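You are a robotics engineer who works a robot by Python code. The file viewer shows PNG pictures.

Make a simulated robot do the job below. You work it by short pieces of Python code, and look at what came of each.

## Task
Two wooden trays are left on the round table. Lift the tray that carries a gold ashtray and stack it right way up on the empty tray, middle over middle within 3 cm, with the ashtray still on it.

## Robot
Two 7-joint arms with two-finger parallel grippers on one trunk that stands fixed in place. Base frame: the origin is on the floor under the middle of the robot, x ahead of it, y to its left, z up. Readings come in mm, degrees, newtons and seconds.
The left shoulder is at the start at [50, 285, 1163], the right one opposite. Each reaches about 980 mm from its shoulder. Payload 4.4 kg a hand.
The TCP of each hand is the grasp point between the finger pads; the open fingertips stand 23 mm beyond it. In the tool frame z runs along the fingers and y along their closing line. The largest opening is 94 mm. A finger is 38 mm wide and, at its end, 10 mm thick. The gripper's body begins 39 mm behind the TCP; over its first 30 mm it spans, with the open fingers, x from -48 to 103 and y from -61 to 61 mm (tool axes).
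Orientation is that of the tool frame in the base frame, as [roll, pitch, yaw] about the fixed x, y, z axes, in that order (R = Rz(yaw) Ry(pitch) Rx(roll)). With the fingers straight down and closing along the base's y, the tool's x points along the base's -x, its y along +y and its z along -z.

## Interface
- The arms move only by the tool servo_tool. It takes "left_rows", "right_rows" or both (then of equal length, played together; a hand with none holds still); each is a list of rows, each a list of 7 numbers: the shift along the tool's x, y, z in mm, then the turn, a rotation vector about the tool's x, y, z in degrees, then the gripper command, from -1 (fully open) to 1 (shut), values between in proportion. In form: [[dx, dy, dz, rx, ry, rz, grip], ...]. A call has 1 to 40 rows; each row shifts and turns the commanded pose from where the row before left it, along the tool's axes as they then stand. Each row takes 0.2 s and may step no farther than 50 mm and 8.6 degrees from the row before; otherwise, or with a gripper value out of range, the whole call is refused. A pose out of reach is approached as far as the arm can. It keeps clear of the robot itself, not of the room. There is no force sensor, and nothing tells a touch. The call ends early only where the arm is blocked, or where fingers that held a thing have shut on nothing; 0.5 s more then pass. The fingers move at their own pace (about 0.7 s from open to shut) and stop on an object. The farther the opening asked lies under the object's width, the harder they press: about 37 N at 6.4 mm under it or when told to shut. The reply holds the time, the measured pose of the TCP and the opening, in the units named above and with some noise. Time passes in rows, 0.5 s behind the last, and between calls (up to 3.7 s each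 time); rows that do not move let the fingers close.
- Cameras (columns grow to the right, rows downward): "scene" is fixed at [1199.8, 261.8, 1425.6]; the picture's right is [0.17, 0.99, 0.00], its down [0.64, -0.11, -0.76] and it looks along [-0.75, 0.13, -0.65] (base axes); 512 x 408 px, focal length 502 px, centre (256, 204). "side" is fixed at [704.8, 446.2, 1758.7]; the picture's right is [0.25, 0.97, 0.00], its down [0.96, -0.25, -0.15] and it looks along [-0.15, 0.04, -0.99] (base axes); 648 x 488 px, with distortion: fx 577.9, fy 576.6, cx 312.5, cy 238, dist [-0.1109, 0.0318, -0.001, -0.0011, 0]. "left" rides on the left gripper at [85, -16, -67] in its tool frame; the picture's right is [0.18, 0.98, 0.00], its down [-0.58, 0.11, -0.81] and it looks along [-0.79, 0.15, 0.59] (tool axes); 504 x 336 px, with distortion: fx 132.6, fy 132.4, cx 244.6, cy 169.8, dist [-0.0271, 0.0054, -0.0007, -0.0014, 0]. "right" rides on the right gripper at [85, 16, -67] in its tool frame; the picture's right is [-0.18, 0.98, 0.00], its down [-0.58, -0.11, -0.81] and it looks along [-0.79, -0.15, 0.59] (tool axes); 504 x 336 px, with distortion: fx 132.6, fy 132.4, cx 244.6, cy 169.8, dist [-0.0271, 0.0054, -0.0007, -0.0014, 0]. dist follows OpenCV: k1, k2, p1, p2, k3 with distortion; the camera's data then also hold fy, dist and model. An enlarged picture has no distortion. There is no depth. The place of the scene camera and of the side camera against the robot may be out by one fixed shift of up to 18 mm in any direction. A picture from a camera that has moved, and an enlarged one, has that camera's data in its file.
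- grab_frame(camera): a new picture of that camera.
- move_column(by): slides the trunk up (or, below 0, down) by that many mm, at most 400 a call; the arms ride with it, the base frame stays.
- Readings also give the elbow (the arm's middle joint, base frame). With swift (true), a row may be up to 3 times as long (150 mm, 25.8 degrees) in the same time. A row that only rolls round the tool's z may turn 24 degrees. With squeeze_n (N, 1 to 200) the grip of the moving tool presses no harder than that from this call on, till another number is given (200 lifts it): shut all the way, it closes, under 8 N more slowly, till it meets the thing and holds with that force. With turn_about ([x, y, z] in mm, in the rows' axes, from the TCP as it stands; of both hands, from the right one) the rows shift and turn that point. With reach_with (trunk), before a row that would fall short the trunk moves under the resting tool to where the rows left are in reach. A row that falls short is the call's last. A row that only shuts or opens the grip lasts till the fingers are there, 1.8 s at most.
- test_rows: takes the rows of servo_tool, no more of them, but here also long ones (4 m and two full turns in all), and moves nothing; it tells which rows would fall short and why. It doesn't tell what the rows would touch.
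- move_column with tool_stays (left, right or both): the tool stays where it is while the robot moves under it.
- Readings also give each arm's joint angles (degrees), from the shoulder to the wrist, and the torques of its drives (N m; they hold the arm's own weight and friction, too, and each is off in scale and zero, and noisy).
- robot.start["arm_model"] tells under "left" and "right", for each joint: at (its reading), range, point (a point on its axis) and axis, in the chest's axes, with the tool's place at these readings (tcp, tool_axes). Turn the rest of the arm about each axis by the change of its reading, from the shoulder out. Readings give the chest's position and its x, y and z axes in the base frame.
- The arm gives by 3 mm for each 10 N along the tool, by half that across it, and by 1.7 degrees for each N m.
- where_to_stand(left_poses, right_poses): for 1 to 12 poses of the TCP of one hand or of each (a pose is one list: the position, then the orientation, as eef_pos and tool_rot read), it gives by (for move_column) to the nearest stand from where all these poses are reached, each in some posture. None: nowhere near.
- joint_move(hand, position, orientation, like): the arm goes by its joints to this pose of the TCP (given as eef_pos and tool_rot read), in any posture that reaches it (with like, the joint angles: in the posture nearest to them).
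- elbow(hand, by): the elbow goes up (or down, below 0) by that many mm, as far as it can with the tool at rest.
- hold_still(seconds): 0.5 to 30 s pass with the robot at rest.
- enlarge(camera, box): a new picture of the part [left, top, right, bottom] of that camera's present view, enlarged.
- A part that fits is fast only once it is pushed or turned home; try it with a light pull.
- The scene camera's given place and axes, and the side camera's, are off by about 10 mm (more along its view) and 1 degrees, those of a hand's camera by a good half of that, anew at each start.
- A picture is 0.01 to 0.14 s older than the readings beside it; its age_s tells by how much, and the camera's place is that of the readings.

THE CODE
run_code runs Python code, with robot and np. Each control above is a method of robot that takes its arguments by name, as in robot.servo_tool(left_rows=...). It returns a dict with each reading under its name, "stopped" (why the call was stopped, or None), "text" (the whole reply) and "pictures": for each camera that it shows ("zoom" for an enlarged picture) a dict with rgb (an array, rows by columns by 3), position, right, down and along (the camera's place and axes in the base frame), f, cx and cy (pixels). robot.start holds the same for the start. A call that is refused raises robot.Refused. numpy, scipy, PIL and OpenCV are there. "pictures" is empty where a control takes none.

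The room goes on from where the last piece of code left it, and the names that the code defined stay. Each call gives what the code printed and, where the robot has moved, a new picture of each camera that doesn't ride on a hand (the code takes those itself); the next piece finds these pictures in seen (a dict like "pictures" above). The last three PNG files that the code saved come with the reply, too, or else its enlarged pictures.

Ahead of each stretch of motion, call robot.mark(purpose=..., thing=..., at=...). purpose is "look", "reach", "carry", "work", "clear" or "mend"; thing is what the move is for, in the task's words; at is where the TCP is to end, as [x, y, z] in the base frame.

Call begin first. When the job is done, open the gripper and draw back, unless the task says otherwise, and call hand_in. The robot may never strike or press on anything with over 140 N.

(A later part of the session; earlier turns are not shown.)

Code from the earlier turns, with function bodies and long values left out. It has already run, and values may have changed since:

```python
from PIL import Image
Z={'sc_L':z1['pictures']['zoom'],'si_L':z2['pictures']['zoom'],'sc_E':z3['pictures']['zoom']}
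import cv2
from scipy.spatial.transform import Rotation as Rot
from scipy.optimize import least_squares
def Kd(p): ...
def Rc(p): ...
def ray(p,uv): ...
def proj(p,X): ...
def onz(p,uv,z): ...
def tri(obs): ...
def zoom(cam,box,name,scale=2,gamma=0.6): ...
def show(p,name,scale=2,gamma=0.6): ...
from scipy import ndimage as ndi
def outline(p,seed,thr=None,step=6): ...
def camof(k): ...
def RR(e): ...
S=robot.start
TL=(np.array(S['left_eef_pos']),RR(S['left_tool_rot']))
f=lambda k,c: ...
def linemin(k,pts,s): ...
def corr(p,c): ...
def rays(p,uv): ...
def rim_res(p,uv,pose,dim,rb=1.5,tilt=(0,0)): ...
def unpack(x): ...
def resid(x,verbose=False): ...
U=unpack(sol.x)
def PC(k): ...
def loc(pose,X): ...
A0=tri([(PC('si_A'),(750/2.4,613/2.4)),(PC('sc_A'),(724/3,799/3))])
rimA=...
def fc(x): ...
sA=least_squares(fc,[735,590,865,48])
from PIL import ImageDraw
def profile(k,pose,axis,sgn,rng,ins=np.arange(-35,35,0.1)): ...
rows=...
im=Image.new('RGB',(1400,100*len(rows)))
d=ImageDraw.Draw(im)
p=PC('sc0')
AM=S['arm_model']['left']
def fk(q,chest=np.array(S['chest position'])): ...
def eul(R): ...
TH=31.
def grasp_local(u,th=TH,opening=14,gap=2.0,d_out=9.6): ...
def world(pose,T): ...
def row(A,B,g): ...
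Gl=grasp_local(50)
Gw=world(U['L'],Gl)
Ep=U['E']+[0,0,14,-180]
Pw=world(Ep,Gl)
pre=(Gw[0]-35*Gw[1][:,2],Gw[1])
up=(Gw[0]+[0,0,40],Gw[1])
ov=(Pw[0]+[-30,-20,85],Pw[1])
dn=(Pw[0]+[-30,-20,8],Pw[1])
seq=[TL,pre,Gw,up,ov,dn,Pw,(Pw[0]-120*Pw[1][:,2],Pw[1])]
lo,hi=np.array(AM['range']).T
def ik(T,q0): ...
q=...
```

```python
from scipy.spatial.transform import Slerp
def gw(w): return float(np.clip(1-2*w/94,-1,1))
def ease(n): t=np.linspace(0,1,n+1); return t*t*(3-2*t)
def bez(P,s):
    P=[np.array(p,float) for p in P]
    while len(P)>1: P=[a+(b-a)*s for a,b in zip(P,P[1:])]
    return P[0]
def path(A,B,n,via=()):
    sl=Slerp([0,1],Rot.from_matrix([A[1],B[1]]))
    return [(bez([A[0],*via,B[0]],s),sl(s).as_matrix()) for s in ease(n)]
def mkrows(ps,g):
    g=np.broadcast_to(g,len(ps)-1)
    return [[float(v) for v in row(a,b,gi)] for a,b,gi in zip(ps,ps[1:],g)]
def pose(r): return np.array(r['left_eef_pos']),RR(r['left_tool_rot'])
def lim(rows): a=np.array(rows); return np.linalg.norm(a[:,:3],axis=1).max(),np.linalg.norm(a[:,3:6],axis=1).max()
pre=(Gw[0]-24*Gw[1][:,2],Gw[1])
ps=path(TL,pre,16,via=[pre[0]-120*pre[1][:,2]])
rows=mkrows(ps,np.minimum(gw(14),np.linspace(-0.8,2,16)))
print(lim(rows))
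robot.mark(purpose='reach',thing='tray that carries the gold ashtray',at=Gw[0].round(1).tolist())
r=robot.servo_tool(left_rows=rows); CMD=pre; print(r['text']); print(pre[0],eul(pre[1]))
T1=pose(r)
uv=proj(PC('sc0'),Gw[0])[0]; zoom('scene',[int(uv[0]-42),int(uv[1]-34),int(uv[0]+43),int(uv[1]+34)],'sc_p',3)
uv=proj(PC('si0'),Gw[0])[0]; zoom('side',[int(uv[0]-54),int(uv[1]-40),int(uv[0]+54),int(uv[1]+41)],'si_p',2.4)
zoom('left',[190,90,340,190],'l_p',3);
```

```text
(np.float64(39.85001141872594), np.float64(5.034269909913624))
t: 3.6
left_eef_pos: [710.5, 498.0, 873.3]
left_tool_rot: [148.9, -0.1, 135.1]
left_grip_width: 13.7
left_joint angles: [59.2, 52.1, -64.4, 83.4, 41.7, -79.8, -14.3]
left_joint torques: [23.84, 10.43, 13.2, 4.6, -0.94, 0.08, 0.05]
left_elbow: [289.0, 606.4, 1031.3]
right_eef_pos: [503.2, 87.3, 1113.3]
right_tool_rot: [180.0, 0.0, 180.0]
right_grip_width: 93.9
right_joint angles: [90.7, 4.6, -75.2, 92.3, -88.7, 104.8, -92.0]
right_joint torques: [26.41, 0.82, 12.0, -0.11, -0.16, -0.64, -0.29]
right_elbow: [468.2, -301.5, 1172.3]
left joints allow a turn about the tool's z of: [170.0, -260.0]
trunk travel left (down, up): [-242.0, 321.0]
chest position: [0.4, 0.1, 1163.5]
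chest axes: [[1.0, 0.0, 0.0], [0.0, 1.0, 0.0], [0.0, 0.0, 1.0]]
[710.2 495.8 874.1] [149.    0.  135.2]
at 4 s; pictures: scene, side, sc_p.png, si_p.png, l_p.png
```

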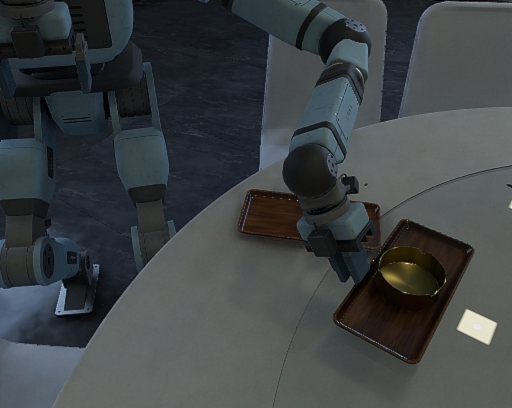

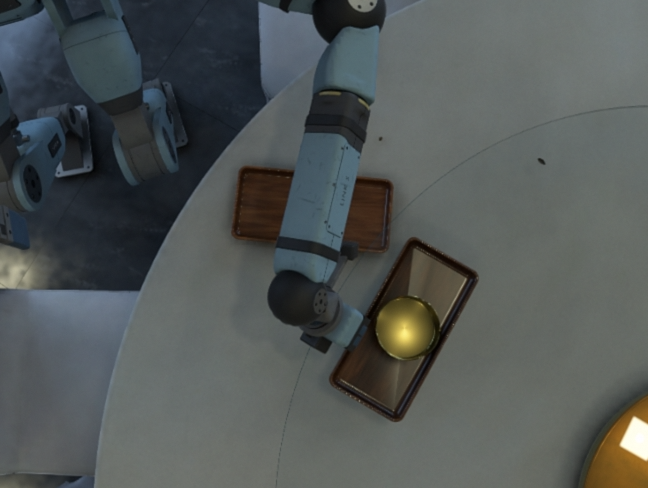

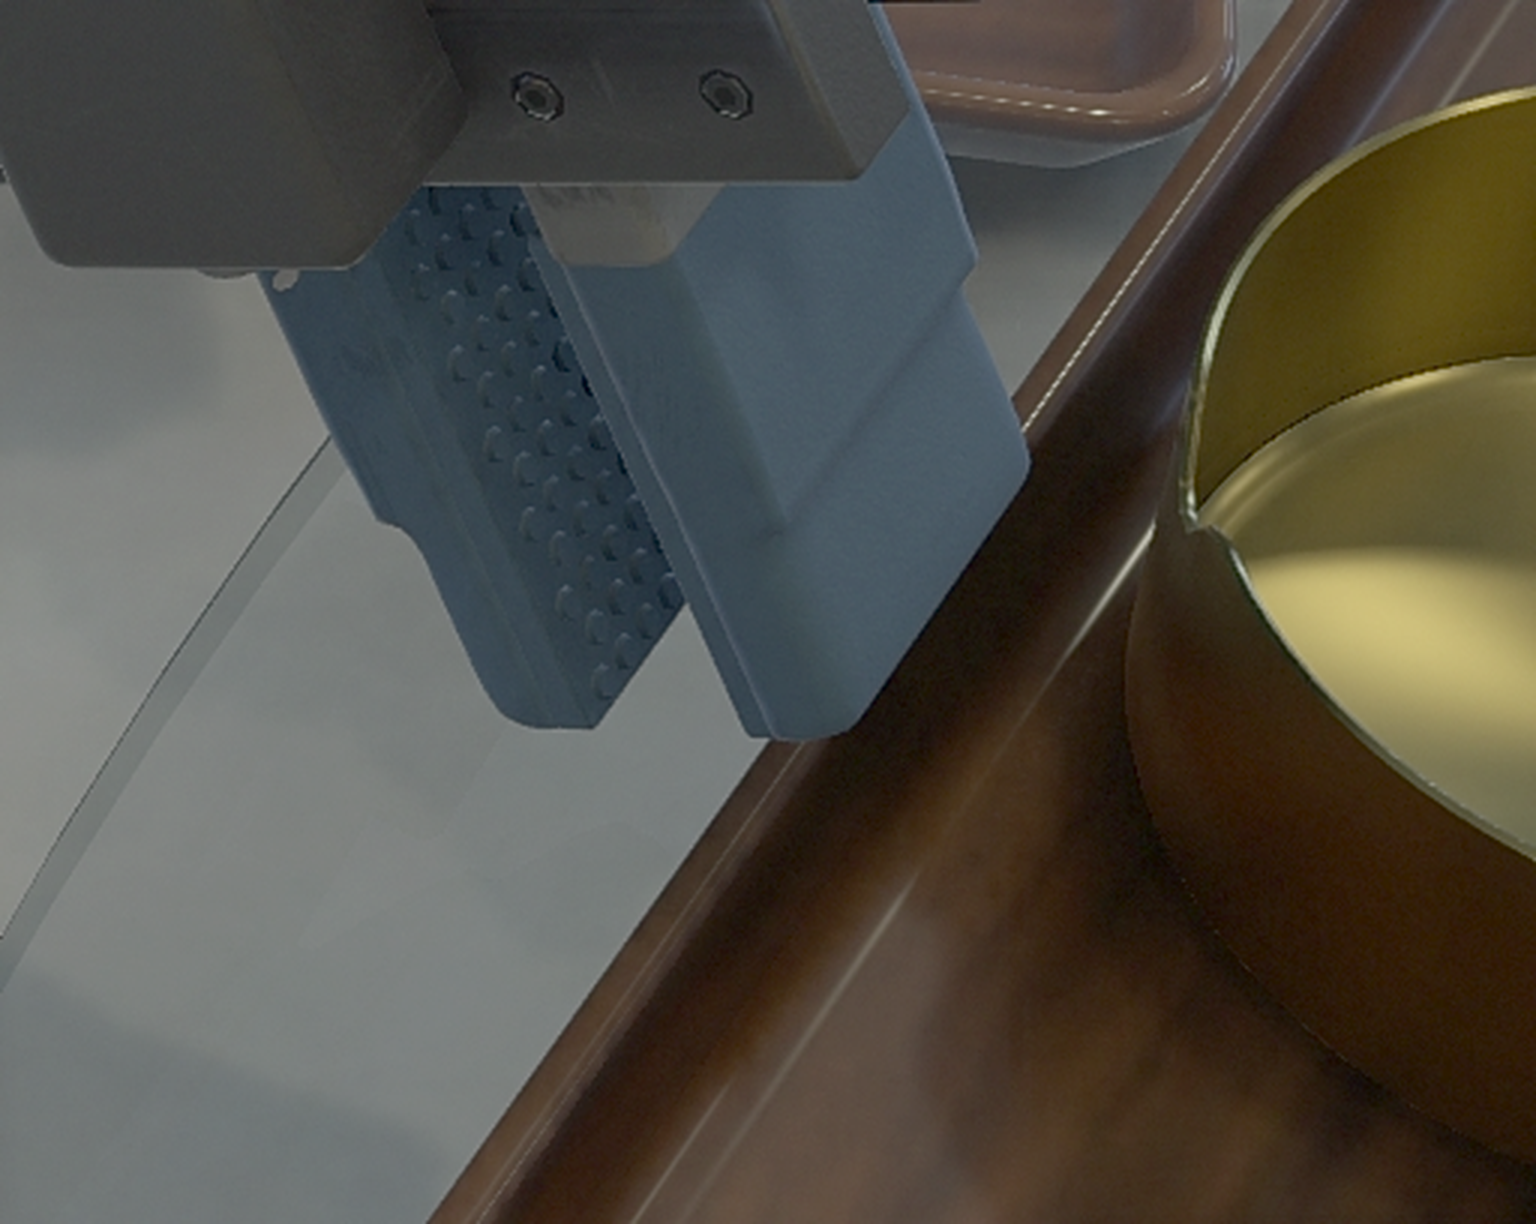

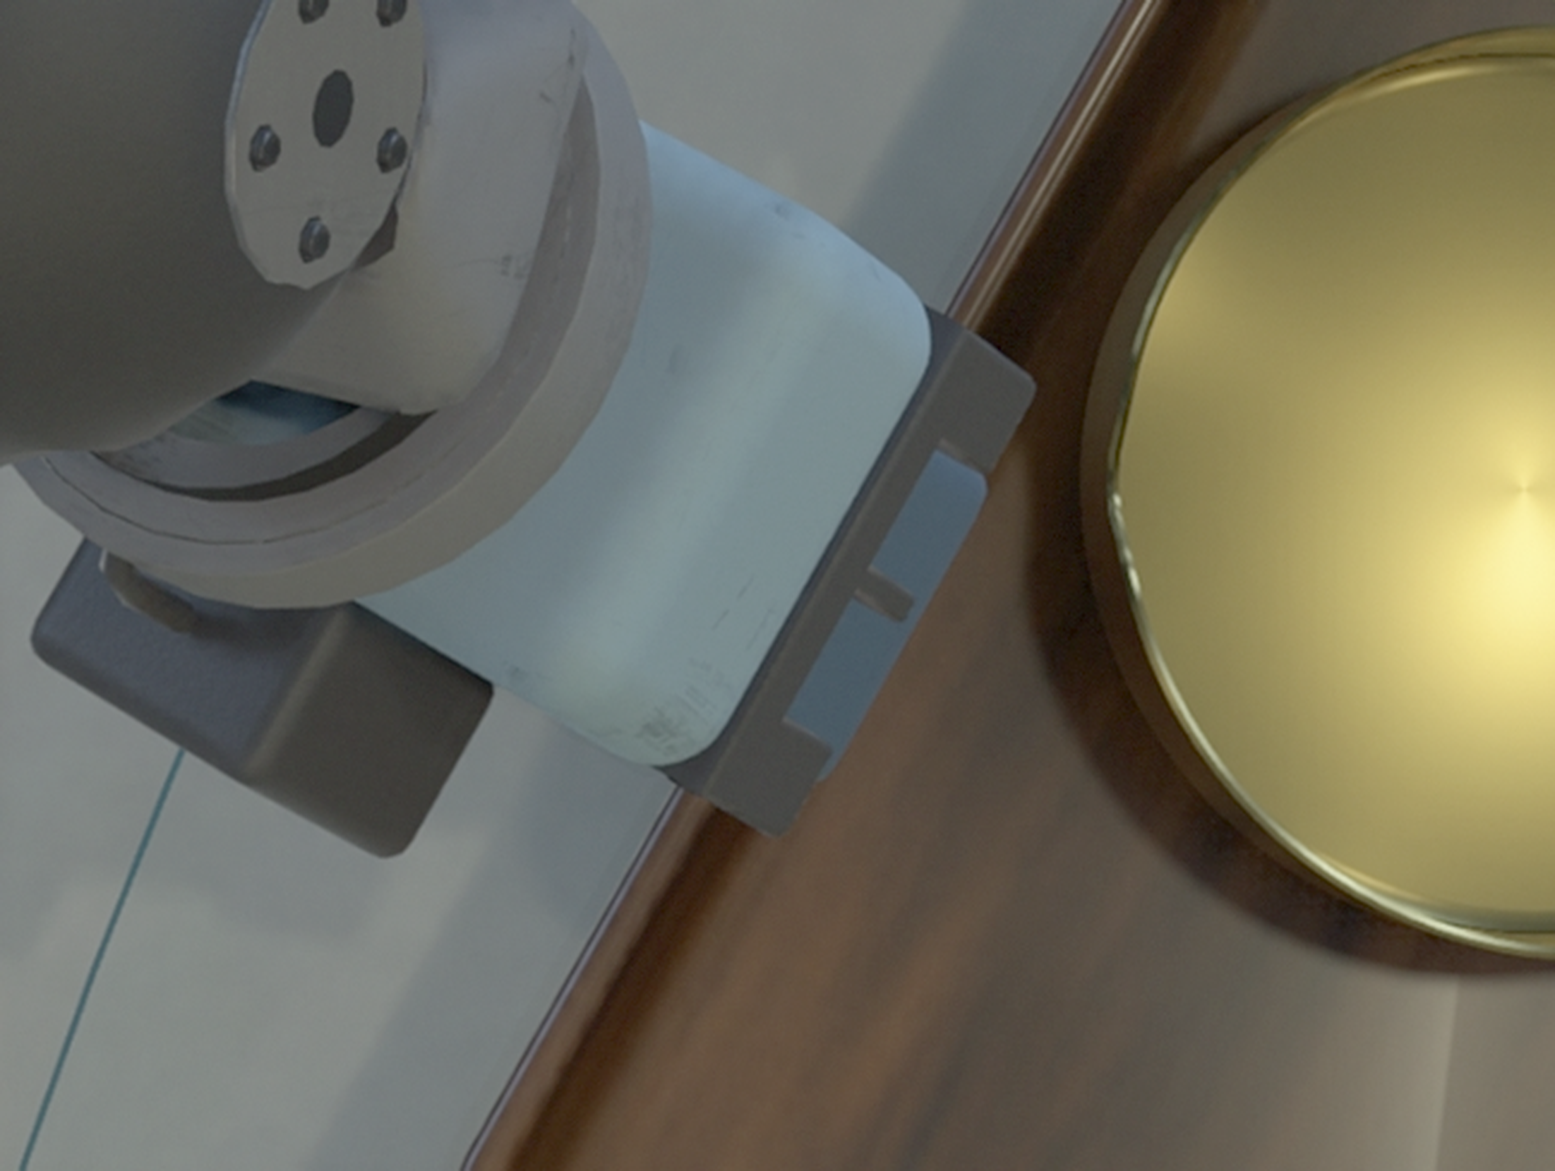

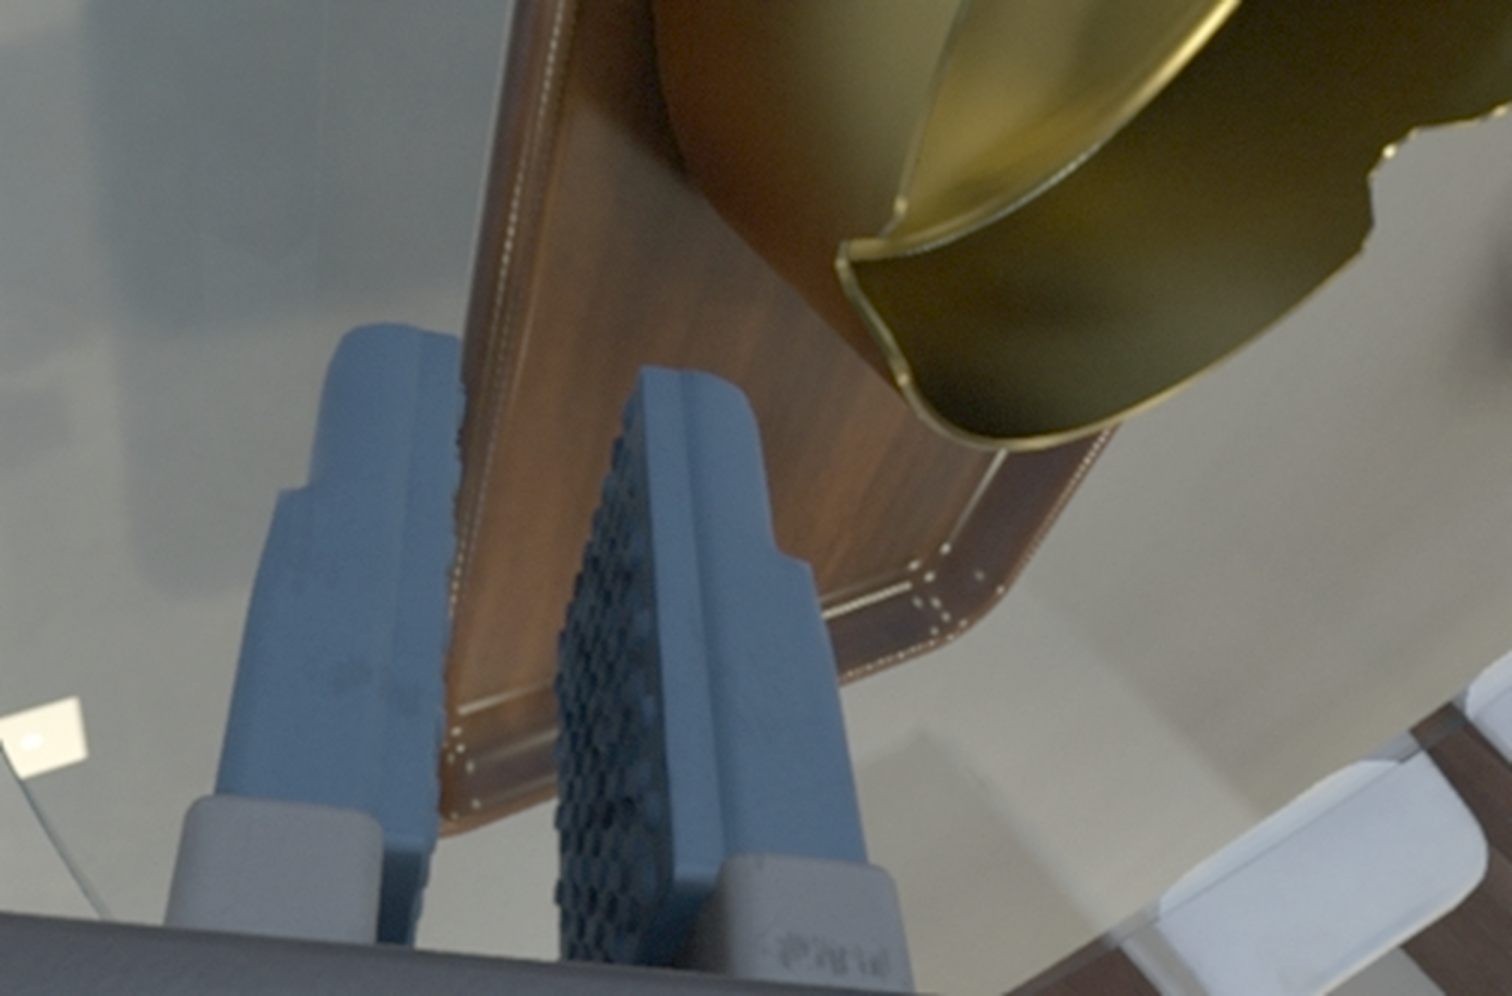

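```python
pc=PC('l_f'); CT=(TL[1].T@(pc['position']-TL[0]),TL[1].T@Rc(pc)); print(CT[0])
def handcam(k,T):
    q=dict(Z[k]); q['position']=T[0]+T[1]@CT[0]; q['right'],q['down'],q['along']=(T[1]@CT[1]).T; return q
def pert(T,x): return T[0]+T[1]@x[:3],T[1]@Rot.from_rotvec(x[3:6],degrees=True).as_matrix()
def fcorner(T,sx,sy,w): return T[0]+T[1]@np.array([sx*U['F'][0],sy*(w/2+U['F'][1]),U['F'][2]])
print(proj(handcam('l_p',T1),[fcorner(T1,1,-1,13.7),fcorner(T1,1,1,13.7)])*3,'obs (459,337),(641,367)')
print(proj(PC('sc_p'),[fcorner(T1,-1,-1,13.7),fcorner(T1,-1,1,13.7)])*3,'obs (593,728),(752,737)')
def rs(x,v=False):
    T=pert(T1,x); h=handcam('l_p',T)
    a=rim_res(h,np.array([(1120,428),(1060,523),(1005,600),(960,636),(900,663),(845,686),(550,802),(450,837)])/3,U['L'],U['dim'])
    b=[(np.linalg.norm(onz(h,np.array(q)/3,sA.x[2])[:2]-sA.x[:2])-sA.x[3])*0.6 for q in[(925,420),(1020,451),(1130,417),(1250,345),(1340,270)]]
    c=np.concatenate([np.cross(fcorner(T,-1,sy,13.7)-ray(PC('sc_p'),np.array(q)/3)[0],ray(PC('sc_p'),np.array(q)/3)[1]) for sy,q in[(-1,(593,728)),(1,(752,737))]])
    d=rim_res(h,np.array([(515,10),(490,170),(466,330)])/3,U['L'],U['dim'])
    if v: print(a,np.array(b),c,d)
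    return np.r_[a/0.4,np.array(b)/0.4,c/0.3,d/0.6,x[:3]/1.5,x[3:]/0.2]
rs(np.zeros(6),True); s=least_squares(rs,np.zeros(6)); rs(s.x,True); print(np.round(s.x,2).tolist())
T1f=pert(T1,s.x); print(np.array(row(T1f,Gw,0)),np.array(row(T1,Gw,0)))
g=robot.grab_frame(camera='left'); print(g.keys()); Z['l_1']=g['pictures']['left']; show(Z['l_1'],'l_1',3)
```

```text
[ 83.3 -12.5 -69.8]
[[464.5 337.7]
 [637.5 366.1]] obs (459,337),(641,367)
[[613.7 749.1]
 [761.5 755.9]] obs (593,728),(752,737)
[-1.7 -1.1 -1.4 -2.2 -2.4 -2.1 -2.  -2.5] [-0.4 -1.  -1.6 -2.2 -3.3] [-0.7  1.9  1.3 -0.1  1.6  0.7] [0.5 0.5 0.5]
[-0.3  0.3  0.2 -0.2 -0.2  0.   0.1 -0.3] [ 0.2  0.5  0.5  0.4 -0.5] [-0.5  0.2  0.5  0.1 -0.1 -0.2] [0.5 0.5 0.4]
[-0.3, -0.06, -2.35, -0.03, -0.11, -0.01]
[-1.1 -1.1 24.8  0.1  0.  -0.1  0. ] [-1.4 -1.2 22.4  0.1 -0.1 -0.1  0. ]
dict_keys(['stopped', 'text', 'taken', 'pictures'])
at 4 s; pictures: l_1.png
```

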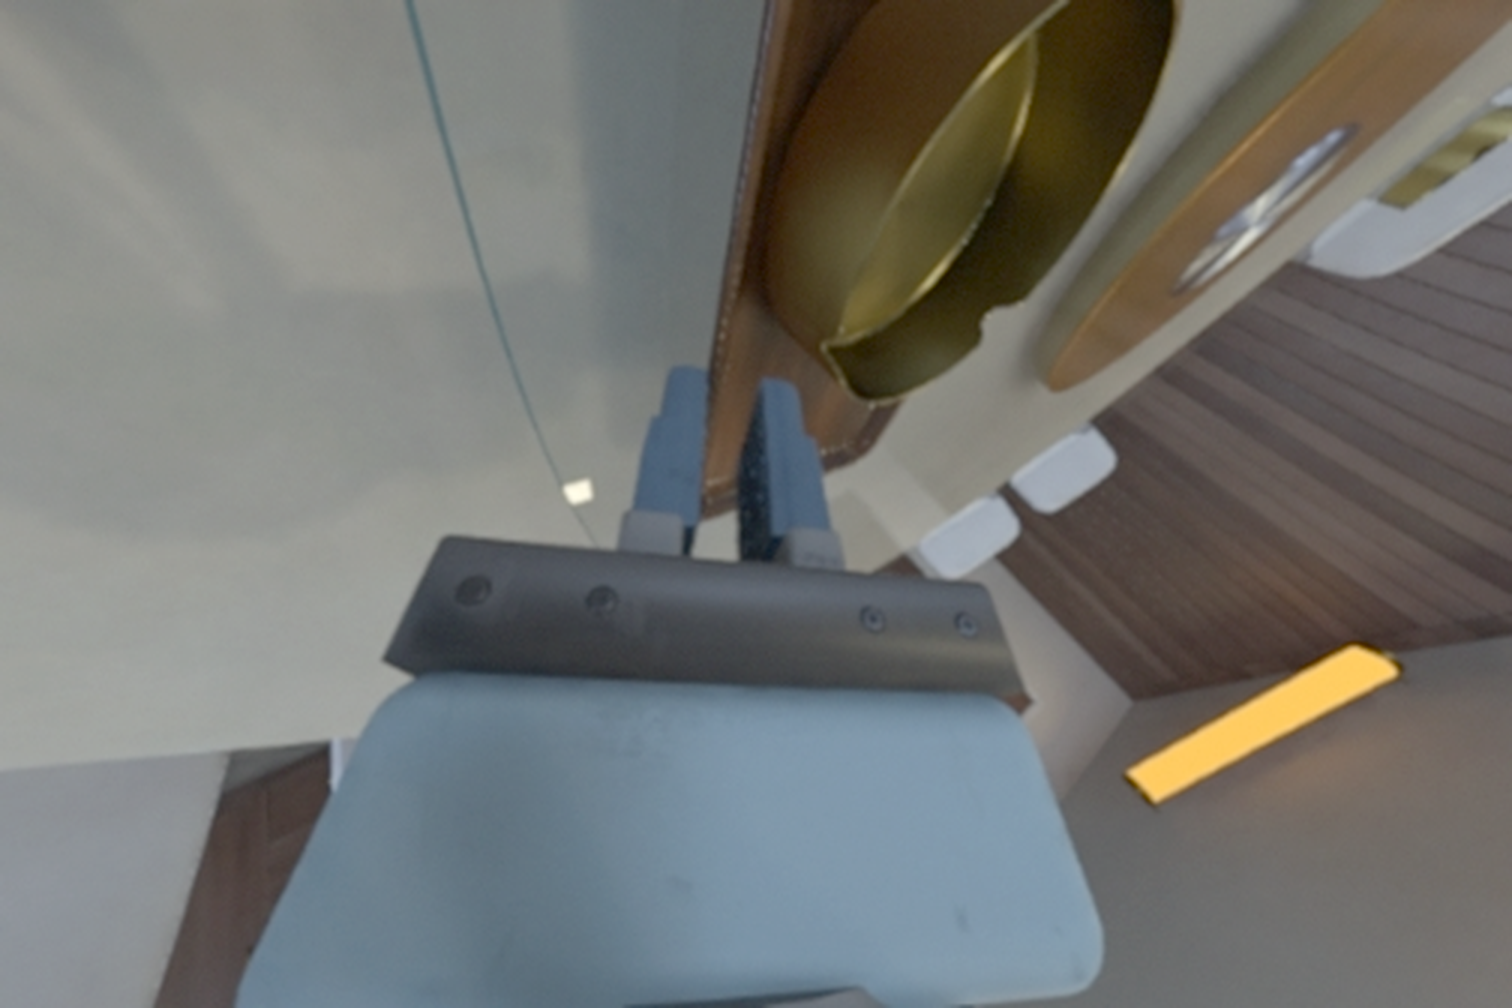

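```python
ps=path(T1f,Gw,5); rows=mkrows(ps,gw(14))
r=robot.servo_tool(left_rows=rows); print(r['text']); T2=pose(r); print(np.array(row(T1,T2,0)))
uv=proj(PC('sc0'),Gw[0])[0]; BOXG=[int(uv[0]-42),int(uv[1]-30),int(uv[0]+43),int(uv[1]+38)]; zoom('scene',BOXG,'sc_g',3)
zoom('left',[190,90,340,190],'l_g',3);
```

```text
t: 4.9
left_eef_pos: [720.3, 504.9, 852.8]
left_tool_rot: [149.0, -0.2, 135.1]
left_grip_width: 13.7
left_joint angles: [58.3, 50.8, -64.7, 80.0, 40.9, -77.2, -15.1]
left_joint torques: [23.52, 10.87, 13.02, 4.83, -0.98, 0.12, 0.08]
left_elbow: [289.4, 599.2, 1023.3]
right_eef_pos: [503.3, 87.3, 1113.3]
right_tool_rot: [180.0, 0.0, 180.0]
right_grip_width: 93.9
right_joint angles: [90.7, 4.6, -75.2, 92.3, -88.7, 104.8, -92.0]
right_joint torques: [26.2, 0.83, 11.89, 0.07, 0.01, -0.68, -0.34]
right_elbow: [468.2, -301.5, 1172.3]
left joints allow a turn about the tool's z of: [170.0, -260.0]
trunk travel left (down, up): [-242.0, 321.0]
chest position: [0.5, 0.1, 1163.5]
chest axes: [[1.0, 0.0, -0.0001], [0.0, 1.0, 0.0], [0.0001, 0.0, 1.0]]
[-2.1 -0.5 23.6  0.1  0.1  0.1  0. ]
at 5 s; pictures: scene, side, sc_g.png, l_g.png
```

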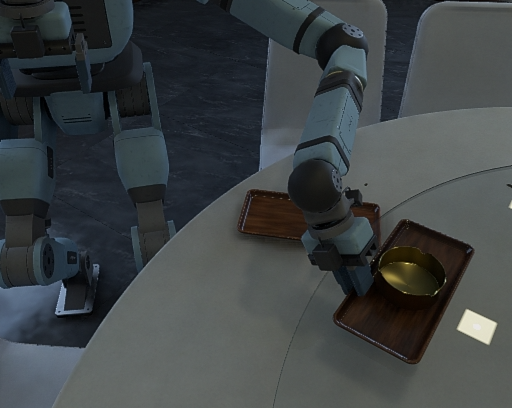

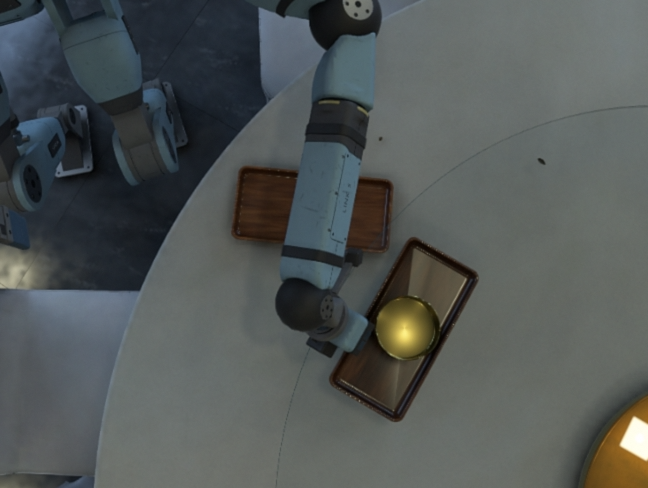

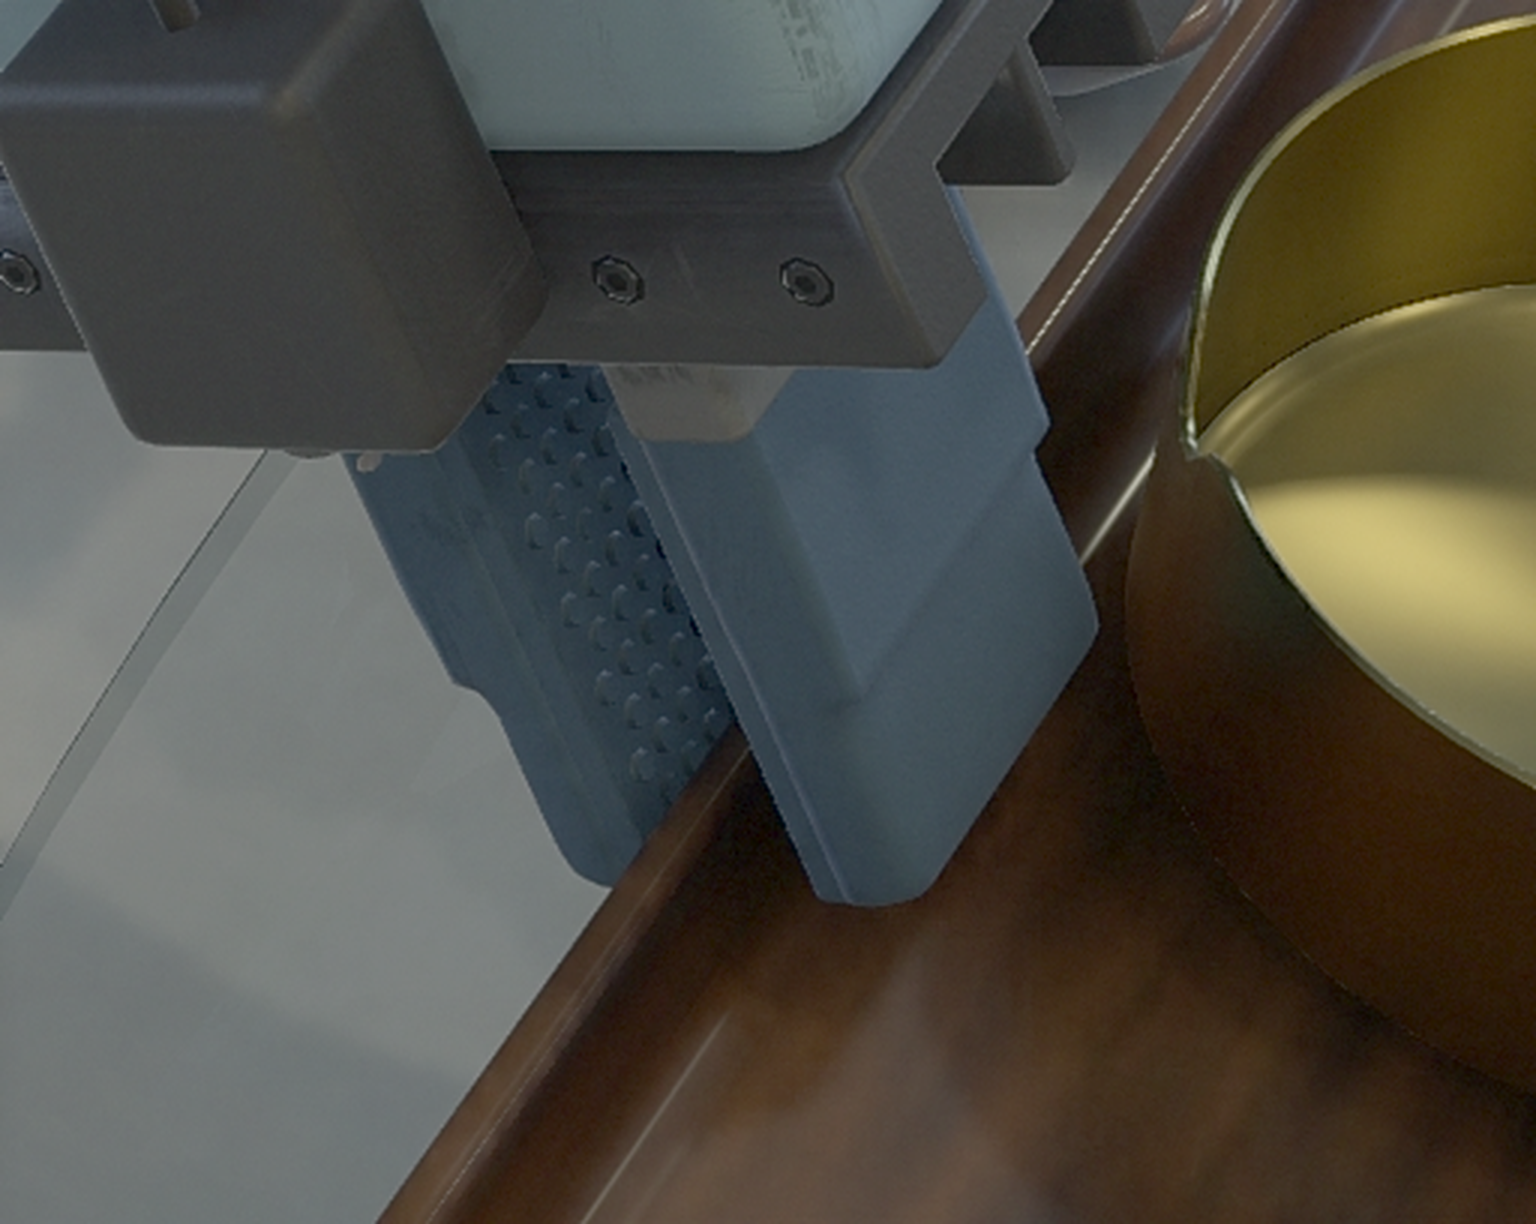

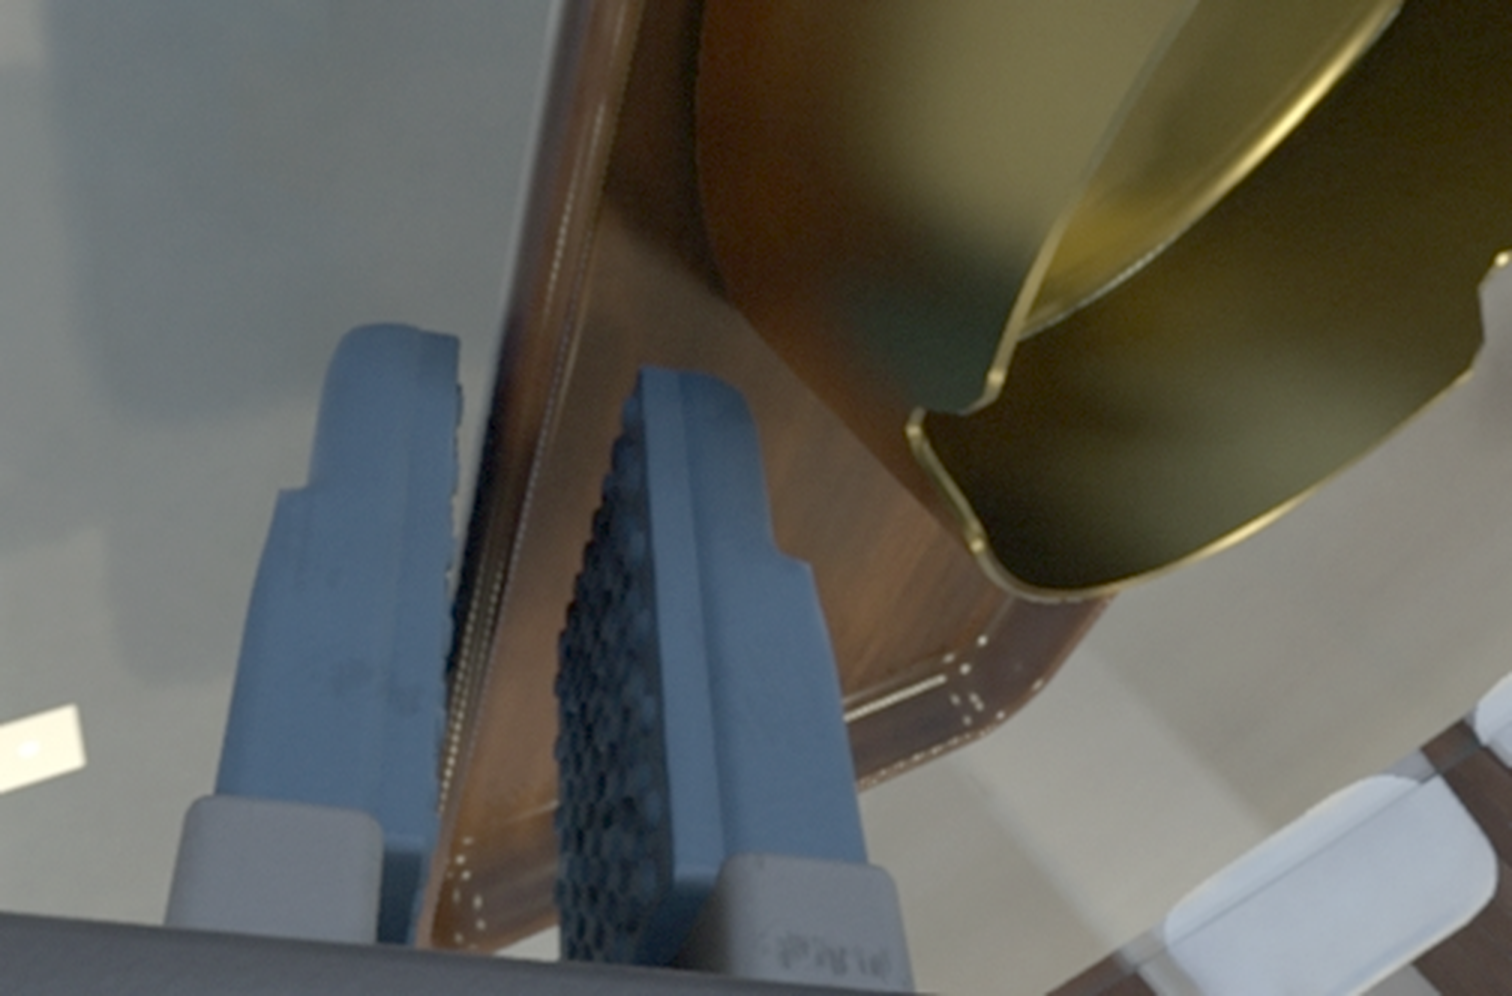

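```python
def rs(x,v=False):
    T=pert(T2,x); h=handcam('l_g',T)
    a=rim_res(h,np.array([(1112,600),(1070,657),(1030,703),(985,741),(930,764),(865,791),(550,932)])/3,U['L'],U['dim'])
    b=[(np.linalg.norm(onz(h,np.array(q)/3,sA.x[2])[:2]-sA.x[:2])-sA.x[3])*0.6 for q in[(995,583),(1070,603),(1200,560),(1330,480),(1440,404)]]
    o,vv=ray(PC('sc_g'),np.array((819,899))/3); c=np.cross(fcorner(T,-1,1,14.5)-o,vv)
    d=rim_res(h,np.array([(560,10),(530,190),(500,360)])/3,U['L'],U['dim'])
    if v: print(a,np.array(b),c,d)
    return np.r_[a/0.4,np.array(b)/0.4,c/0.3,d/0.6,(x[:3]-[0,0,-2])/1.5,x[3:]/0.2]
s=least_squares(rs,np.zeros(6)); rs(s.x,True); print(np.round(s.x,2).tolist())
T2f=pert(T2,s.x); print(np.array(row(T2f,Gw,0)))
for y in(-17,-7,7,17): print(y,loc(U['L'],T2f[0]+T2f[1]@[0,y,23])+[0,U['dim'][1]/2,0])
```

```text
[-0.7 -0.4 -0.3  0.4  0.1 -0.2  0.1] [ 0.   0.2  0.3 -0.2  0.5] [-0.5  0.1  0.5] [0.9 0.7 0.6]
[0.26, -1.31, -2.19, -0.05, -0.18, -0.17]
[0.4 0.6 0.9 0.  0.  0.  0. ]
-17 [ 50.5  -6.5 -14.3]
-7 [50.5  2.1 -9.1]
7 [50.5 14.1 -1.9]
17 [50.5 22.6  3.3]
at 5 s; pictures: none, as the robot has not moved
```

```python
r=robot.servo_tool(left_rows=[[0.4,0.2,1.1,0,0,0,gw(14)],[0,0,0,0,0,0,1]]); print(r['text']); T3=pose(r); R3=r
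zoom('scene',[320,205,490,375],'sc_3',2.5)
zoom('left',[190,90,340,190],'l_3',3);
```

```text
t: 5.6
left_eef_pos: [717.9, 505.1, 851.7]
left_tool_rot: [149.3, 0.1, 135.0]
left_grip_width: 4.4
left_joint angles: [58.1, 50.9, -64.5, 80.0, 41.3, -76.8, -15.2]
left_joint torques: [24.02, 11.49, 13.52, 4.96, -1.0, 0.23, 0.07]
left_elbow: [291.0, 602.9, 1025.8]
right_eef_pos: [503.3, 87.3, 1113.2]
right_tool_rot: [180.0, 0.0, 180.0]
right_grip_width: 93.9
right_joint angles: [90.7, 4.6, -75.2, 92.3, -88.6, 104.8, -92.0]
right_joint torques: [26.65, 0.33, 12.24, 0.2, 0.05, -0.51, -0.33]
right_elbow: [468.2, -301.5, 1172.3]
left joints allow a turn about the tool's z of: [170.0, -260.0]
trunk travel left (down, up): [-242.0, 321.0]
chest position: [0.5, 0.1, 1163.5]
chest axes: [[1.0, 0.0, -0.0001], [0.0, 1.0, -0.0001], [0.0001, 0.0001, 1.0]]
at 6 s; pictures: scene, side, sc_3.png, l_3.png
```

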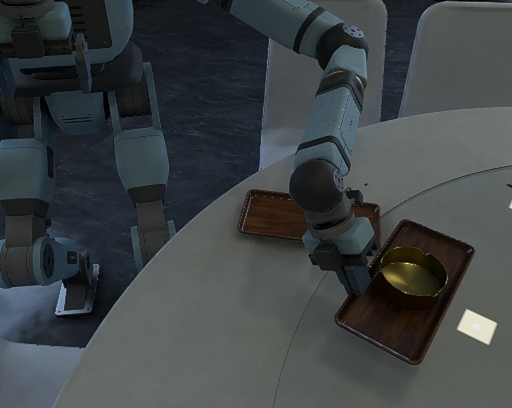

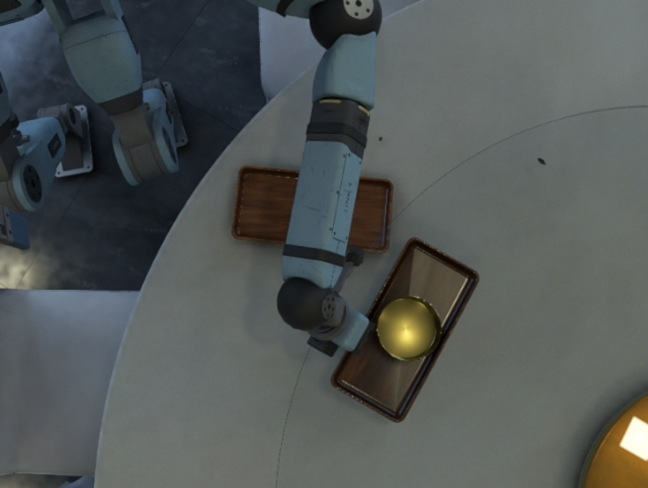

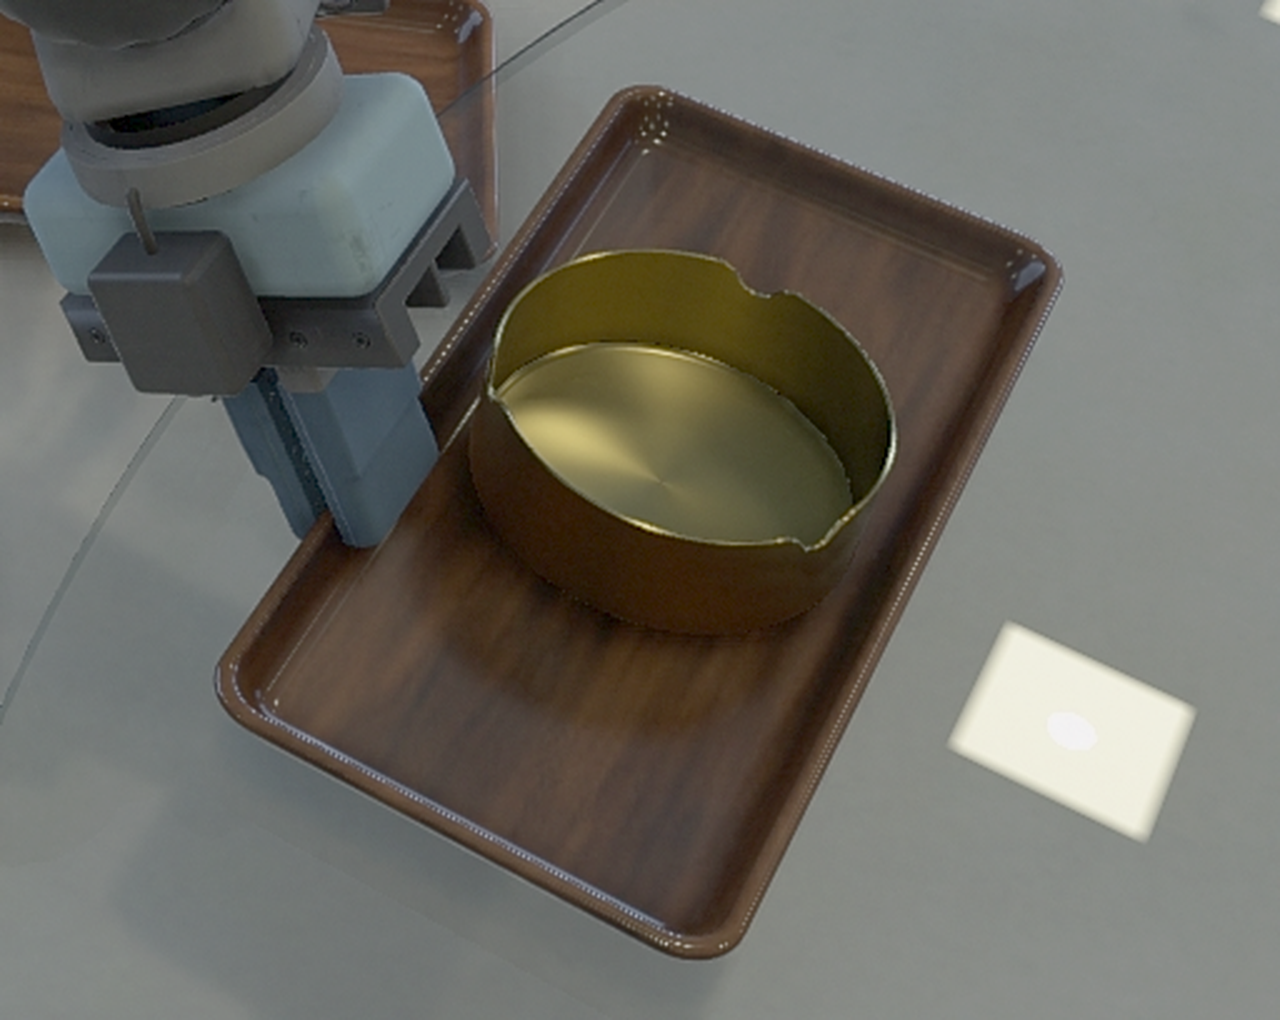

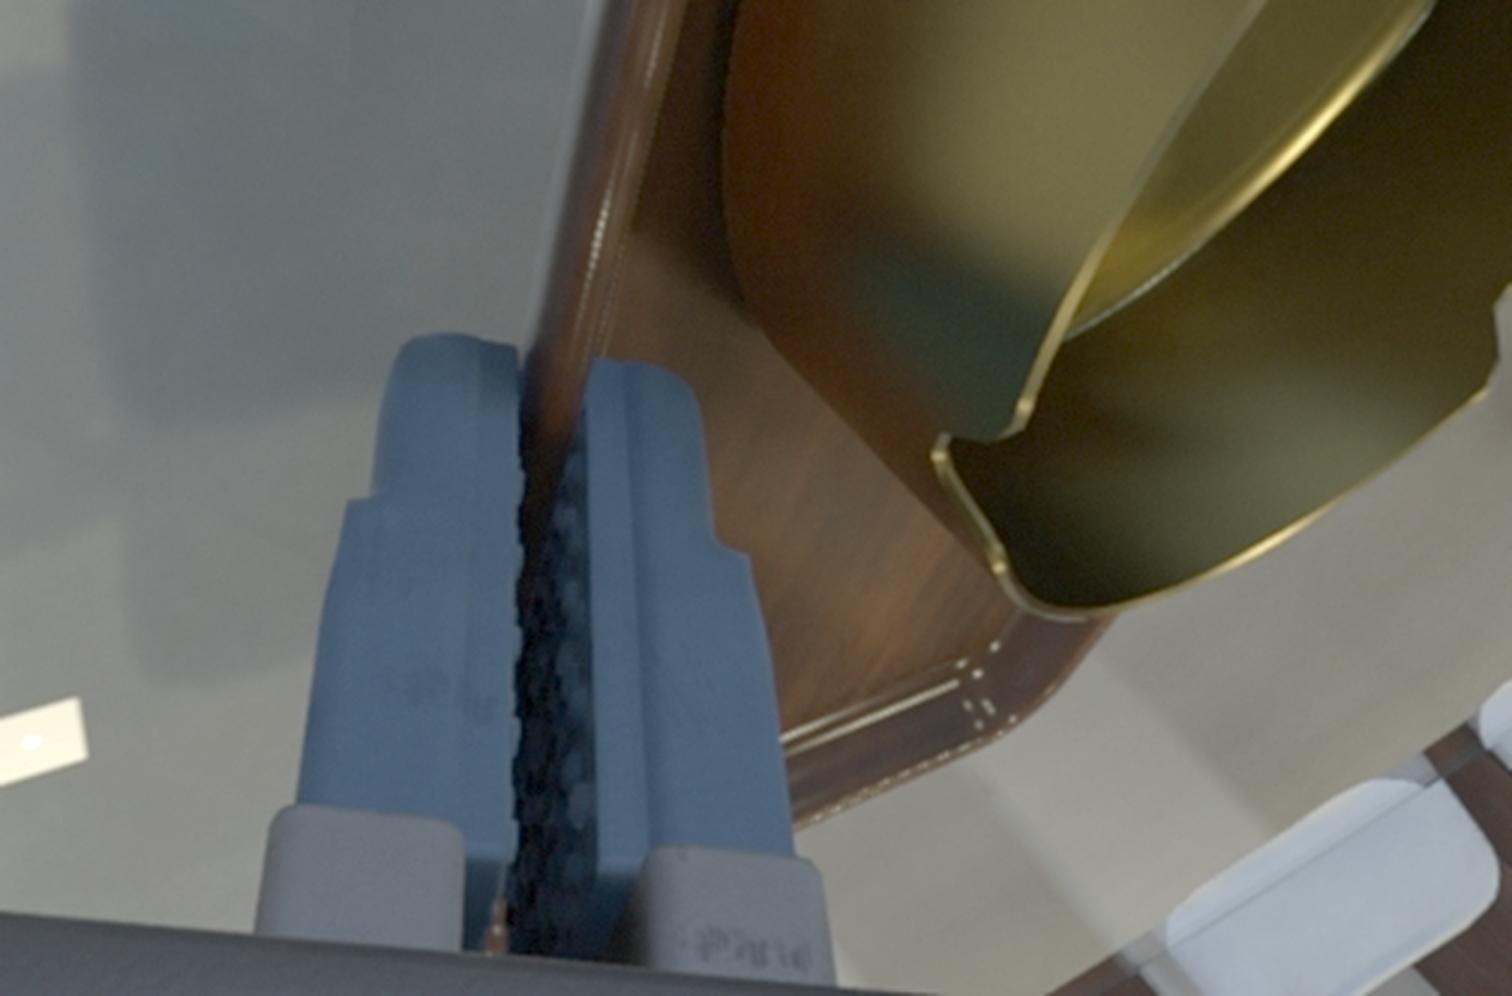

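```python
def rimpts(n=160,inset=0.):
    a,b,c=U['dim'][0]/2,U['dim'][1]/2,U['dim'][2]; P=[];N=[]
    for sx,sy,a0 in[(1,1,0),(-1,1,90),(-1,-1,180),(1,-1,270)]:
        for t in np.radians(a0+np.linspace(0,90,5)):
            nn=np.array([np.cos(t),np.sin(t),0]); P.append(np.array([sx*(a-c),sy*(b-c),0])+(c-inset)*nn);N.append(nn)
    for s_ in(-1,1):
        for u in np.linspace(-a+c+4,a-c-4,36): P.append([u,s_*(b-inset),0]);N.append([0,s_,0])
        for u in np.linspace(-b+c+4,b-c-4,18): P.append([s_*(a-inset),u,0]);N.append([s_,0,0])
    return np.array(P,float),np.array(N,float)
def TT(x): return np.array(x[:3]),RR([x[4],x[5],x[3]])
def XX(T): e=eul(T[1]); return np.r_[T[0],e[2],e[0],e[1]]
def track(pics,x0,ranges=(14,6,3),name='trk'):
    x=np.array(x0,float); P,N=rimpts()
    for rg in ranges:
        obs=[]
        for p in pics:
            t,R=TT(x); o=(p['position']-t)@R; tn=((o-P)*N).sum(1)/o[2]; ok=tn<0.45
            a=proj(p,P[ok]@R.T+t); tg=proj(p,(P[ok]+np.cross([0,0,1],N[ok]))@R.T+t)-a; tg/=np.linalg.norm(tg,axis=1,keepdims=True)
            n=np.c_[-tg[:,1],tg[:,0]]; n*=np.sign((n*(proj(p,(P[ok]+N[ok])@R.T+t)-a)).sum(1))[:,None]
            im=cv2.GaussianBlur(p['rgb'].astype(float),(0,0),0.7); red=(im[...,0]-im[...,1])/(im.sum(2)+15); lum=im[...,1]; h,w=lum.shape; ss=np.arange(-rg-5,rg+5.01,0.2); uv=[]
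            for ai,ni,ti in zip(a,n,tg):
                if not(8<ai[0]<w-8 and 8<ai[1]<h-8): continue
                sm=lambda I:np.mean([ndi.map_coordinates(I,((ai-0.5+k*ti+ss[:,None]*ni).T)[::-1],order=1,mode='nearest') for k in(-1.5,0,1.5)],0)
                rr,ll=sm(red),sm(lum); d=ndi.gaussian_filter1d(ll,3,order=1)
                good=(np.roll(rr,15)>0.035)&(np.abs(np.roll(rr,-15))<0.025)&(np.abs(ss)<=rg)
                d=np.where(good,d,-1); j=d.argmax()
                if d[j]>0.5: uv.append(ai+ss[j]*ni)
            obs.append(np.array(uv))
        f=lambda x:np.concatenate([rim_res(p,uv,x[:4],U['dim'],tilt=x[4:]) for p,uv in zip(pics,obs) if len(uv)])
        s=least_squares(f,x,loss='cauchy',f_scale=max(0.4,rg/8)); x=s.x
    tiles=[]
    for p,uv in zip(pics,obs):
        im=cv2.resize((255*(p['rgb']/255.)**0.6).astype(np.uint8),None,fx=1.5,fy=1.5,interpolation=cv2.INTER_CUBIC); t,R=TT(x)
        for q in proj(p,P@R.T+t): cv2.circle(im,(int(q[0]*1.5),int(q[1]*1.5)),1,(0,255,0),-1)
        tl=np.zeros((732,im.shape[1],3),np.uint8); tl[:im.shape[0]]=im; tiles.append(tl)
    Image.fromarray(np.hstack(tiles)).save(name+'.png')
    print('n',[len(o) for o in obs],'med res',round(np.median(np.abs(s.fun)),2),'pose',np.round(x,1))
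    return x
def snap(c,tag):
    out=[]
    for cam,k,hw,hh in(('scene','sc',105,84),('side','si',132,99)):
        uv=proj(PC(k+'0'),c)[0]; H,W=Z[k+'0']['rgb'].shape[:2]; u=int(np.clip(uv[0],hw,W-hw)); v=int(np.clip(uv[1],hh,H-hh))
        Z[k+tag]=robot.enlarge(camera=cam,box=[u-hw,v-hh,u+hw,v+hh])['pictures']['zoom']; out.append(PC(k+tag))
    return out
X3=track(snap(U['L'][:3],'_t3'),np.r_[U['L'],0,0]+[2,2,1,0,0,0])
robot.mark(purpose='carry',thing='tray that carries the gold ashtray',at=Pw[0].round(1).tolist())
r=robot.servo_tool(left_rows=mkrows(path(T3,(T3[0]+[0,0,18],T3[1]),5),1)); print(r['text']); T4=pose(r)
X4=track(snap(X3[:3]+[0,0,15],'_t4'),X3+[0,0,14,0,-2,0],ranges=(20,10,5,3))
zoom('left',[190,90,340,190],'l_4',3);
```

```text
n [92, 112] med res 0.1 pose [732.9 589.8 840.  -44.6  -0.7   0. ]
t: 7.2
left_eef_pos: [718.9, 505.3, 869.1]
left_tool_rot: [149.0, -0.2, 135.2]
left_grip_width: 6.4
left_joint angles: [59.2, 51.3, -64.1, 81.0, 41.5, -78.7, -15.7]
left_joint torques: [23.3, 10.17, 12.77, 4.45, -0.98, 0.14, 0.11]
left_elbow: [292.1, 603.3, 1028.2]
right_eef_pos: [503.3, 87.3, 1113.3]
right_tool_rot: [180.0, 0.0, 180.0]
right_grip_width: 93.9
right_joint angles: [90.7, 4.6, -75.2, 92.3, -88.7, 104.8, -92.0]
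right_joint torques: [25.78, 1.03, 11.36, -0.89, -0.13, -0.62, -0.34]
right_elbow: [468.2, -301.5, 1172.3]
left joints allow a turn about the tool's z of: [170.0, -260.0]
trunk travel left (down, up): [-242.0, 321.0]
chest position: [0.5, 0.1, 1163.5]
chest axes: [[1.0, 0.0, -0.0001], [0.0, 1.0, 0.0], [0.0001, 0.0, 1.0]]
n [93, 109] med res 0.1 pose [736.7 591.5 839.7 -43.5  -0.4   0.1]
at 8 s; pictures: scene, side, trk.png, l_4.png
```

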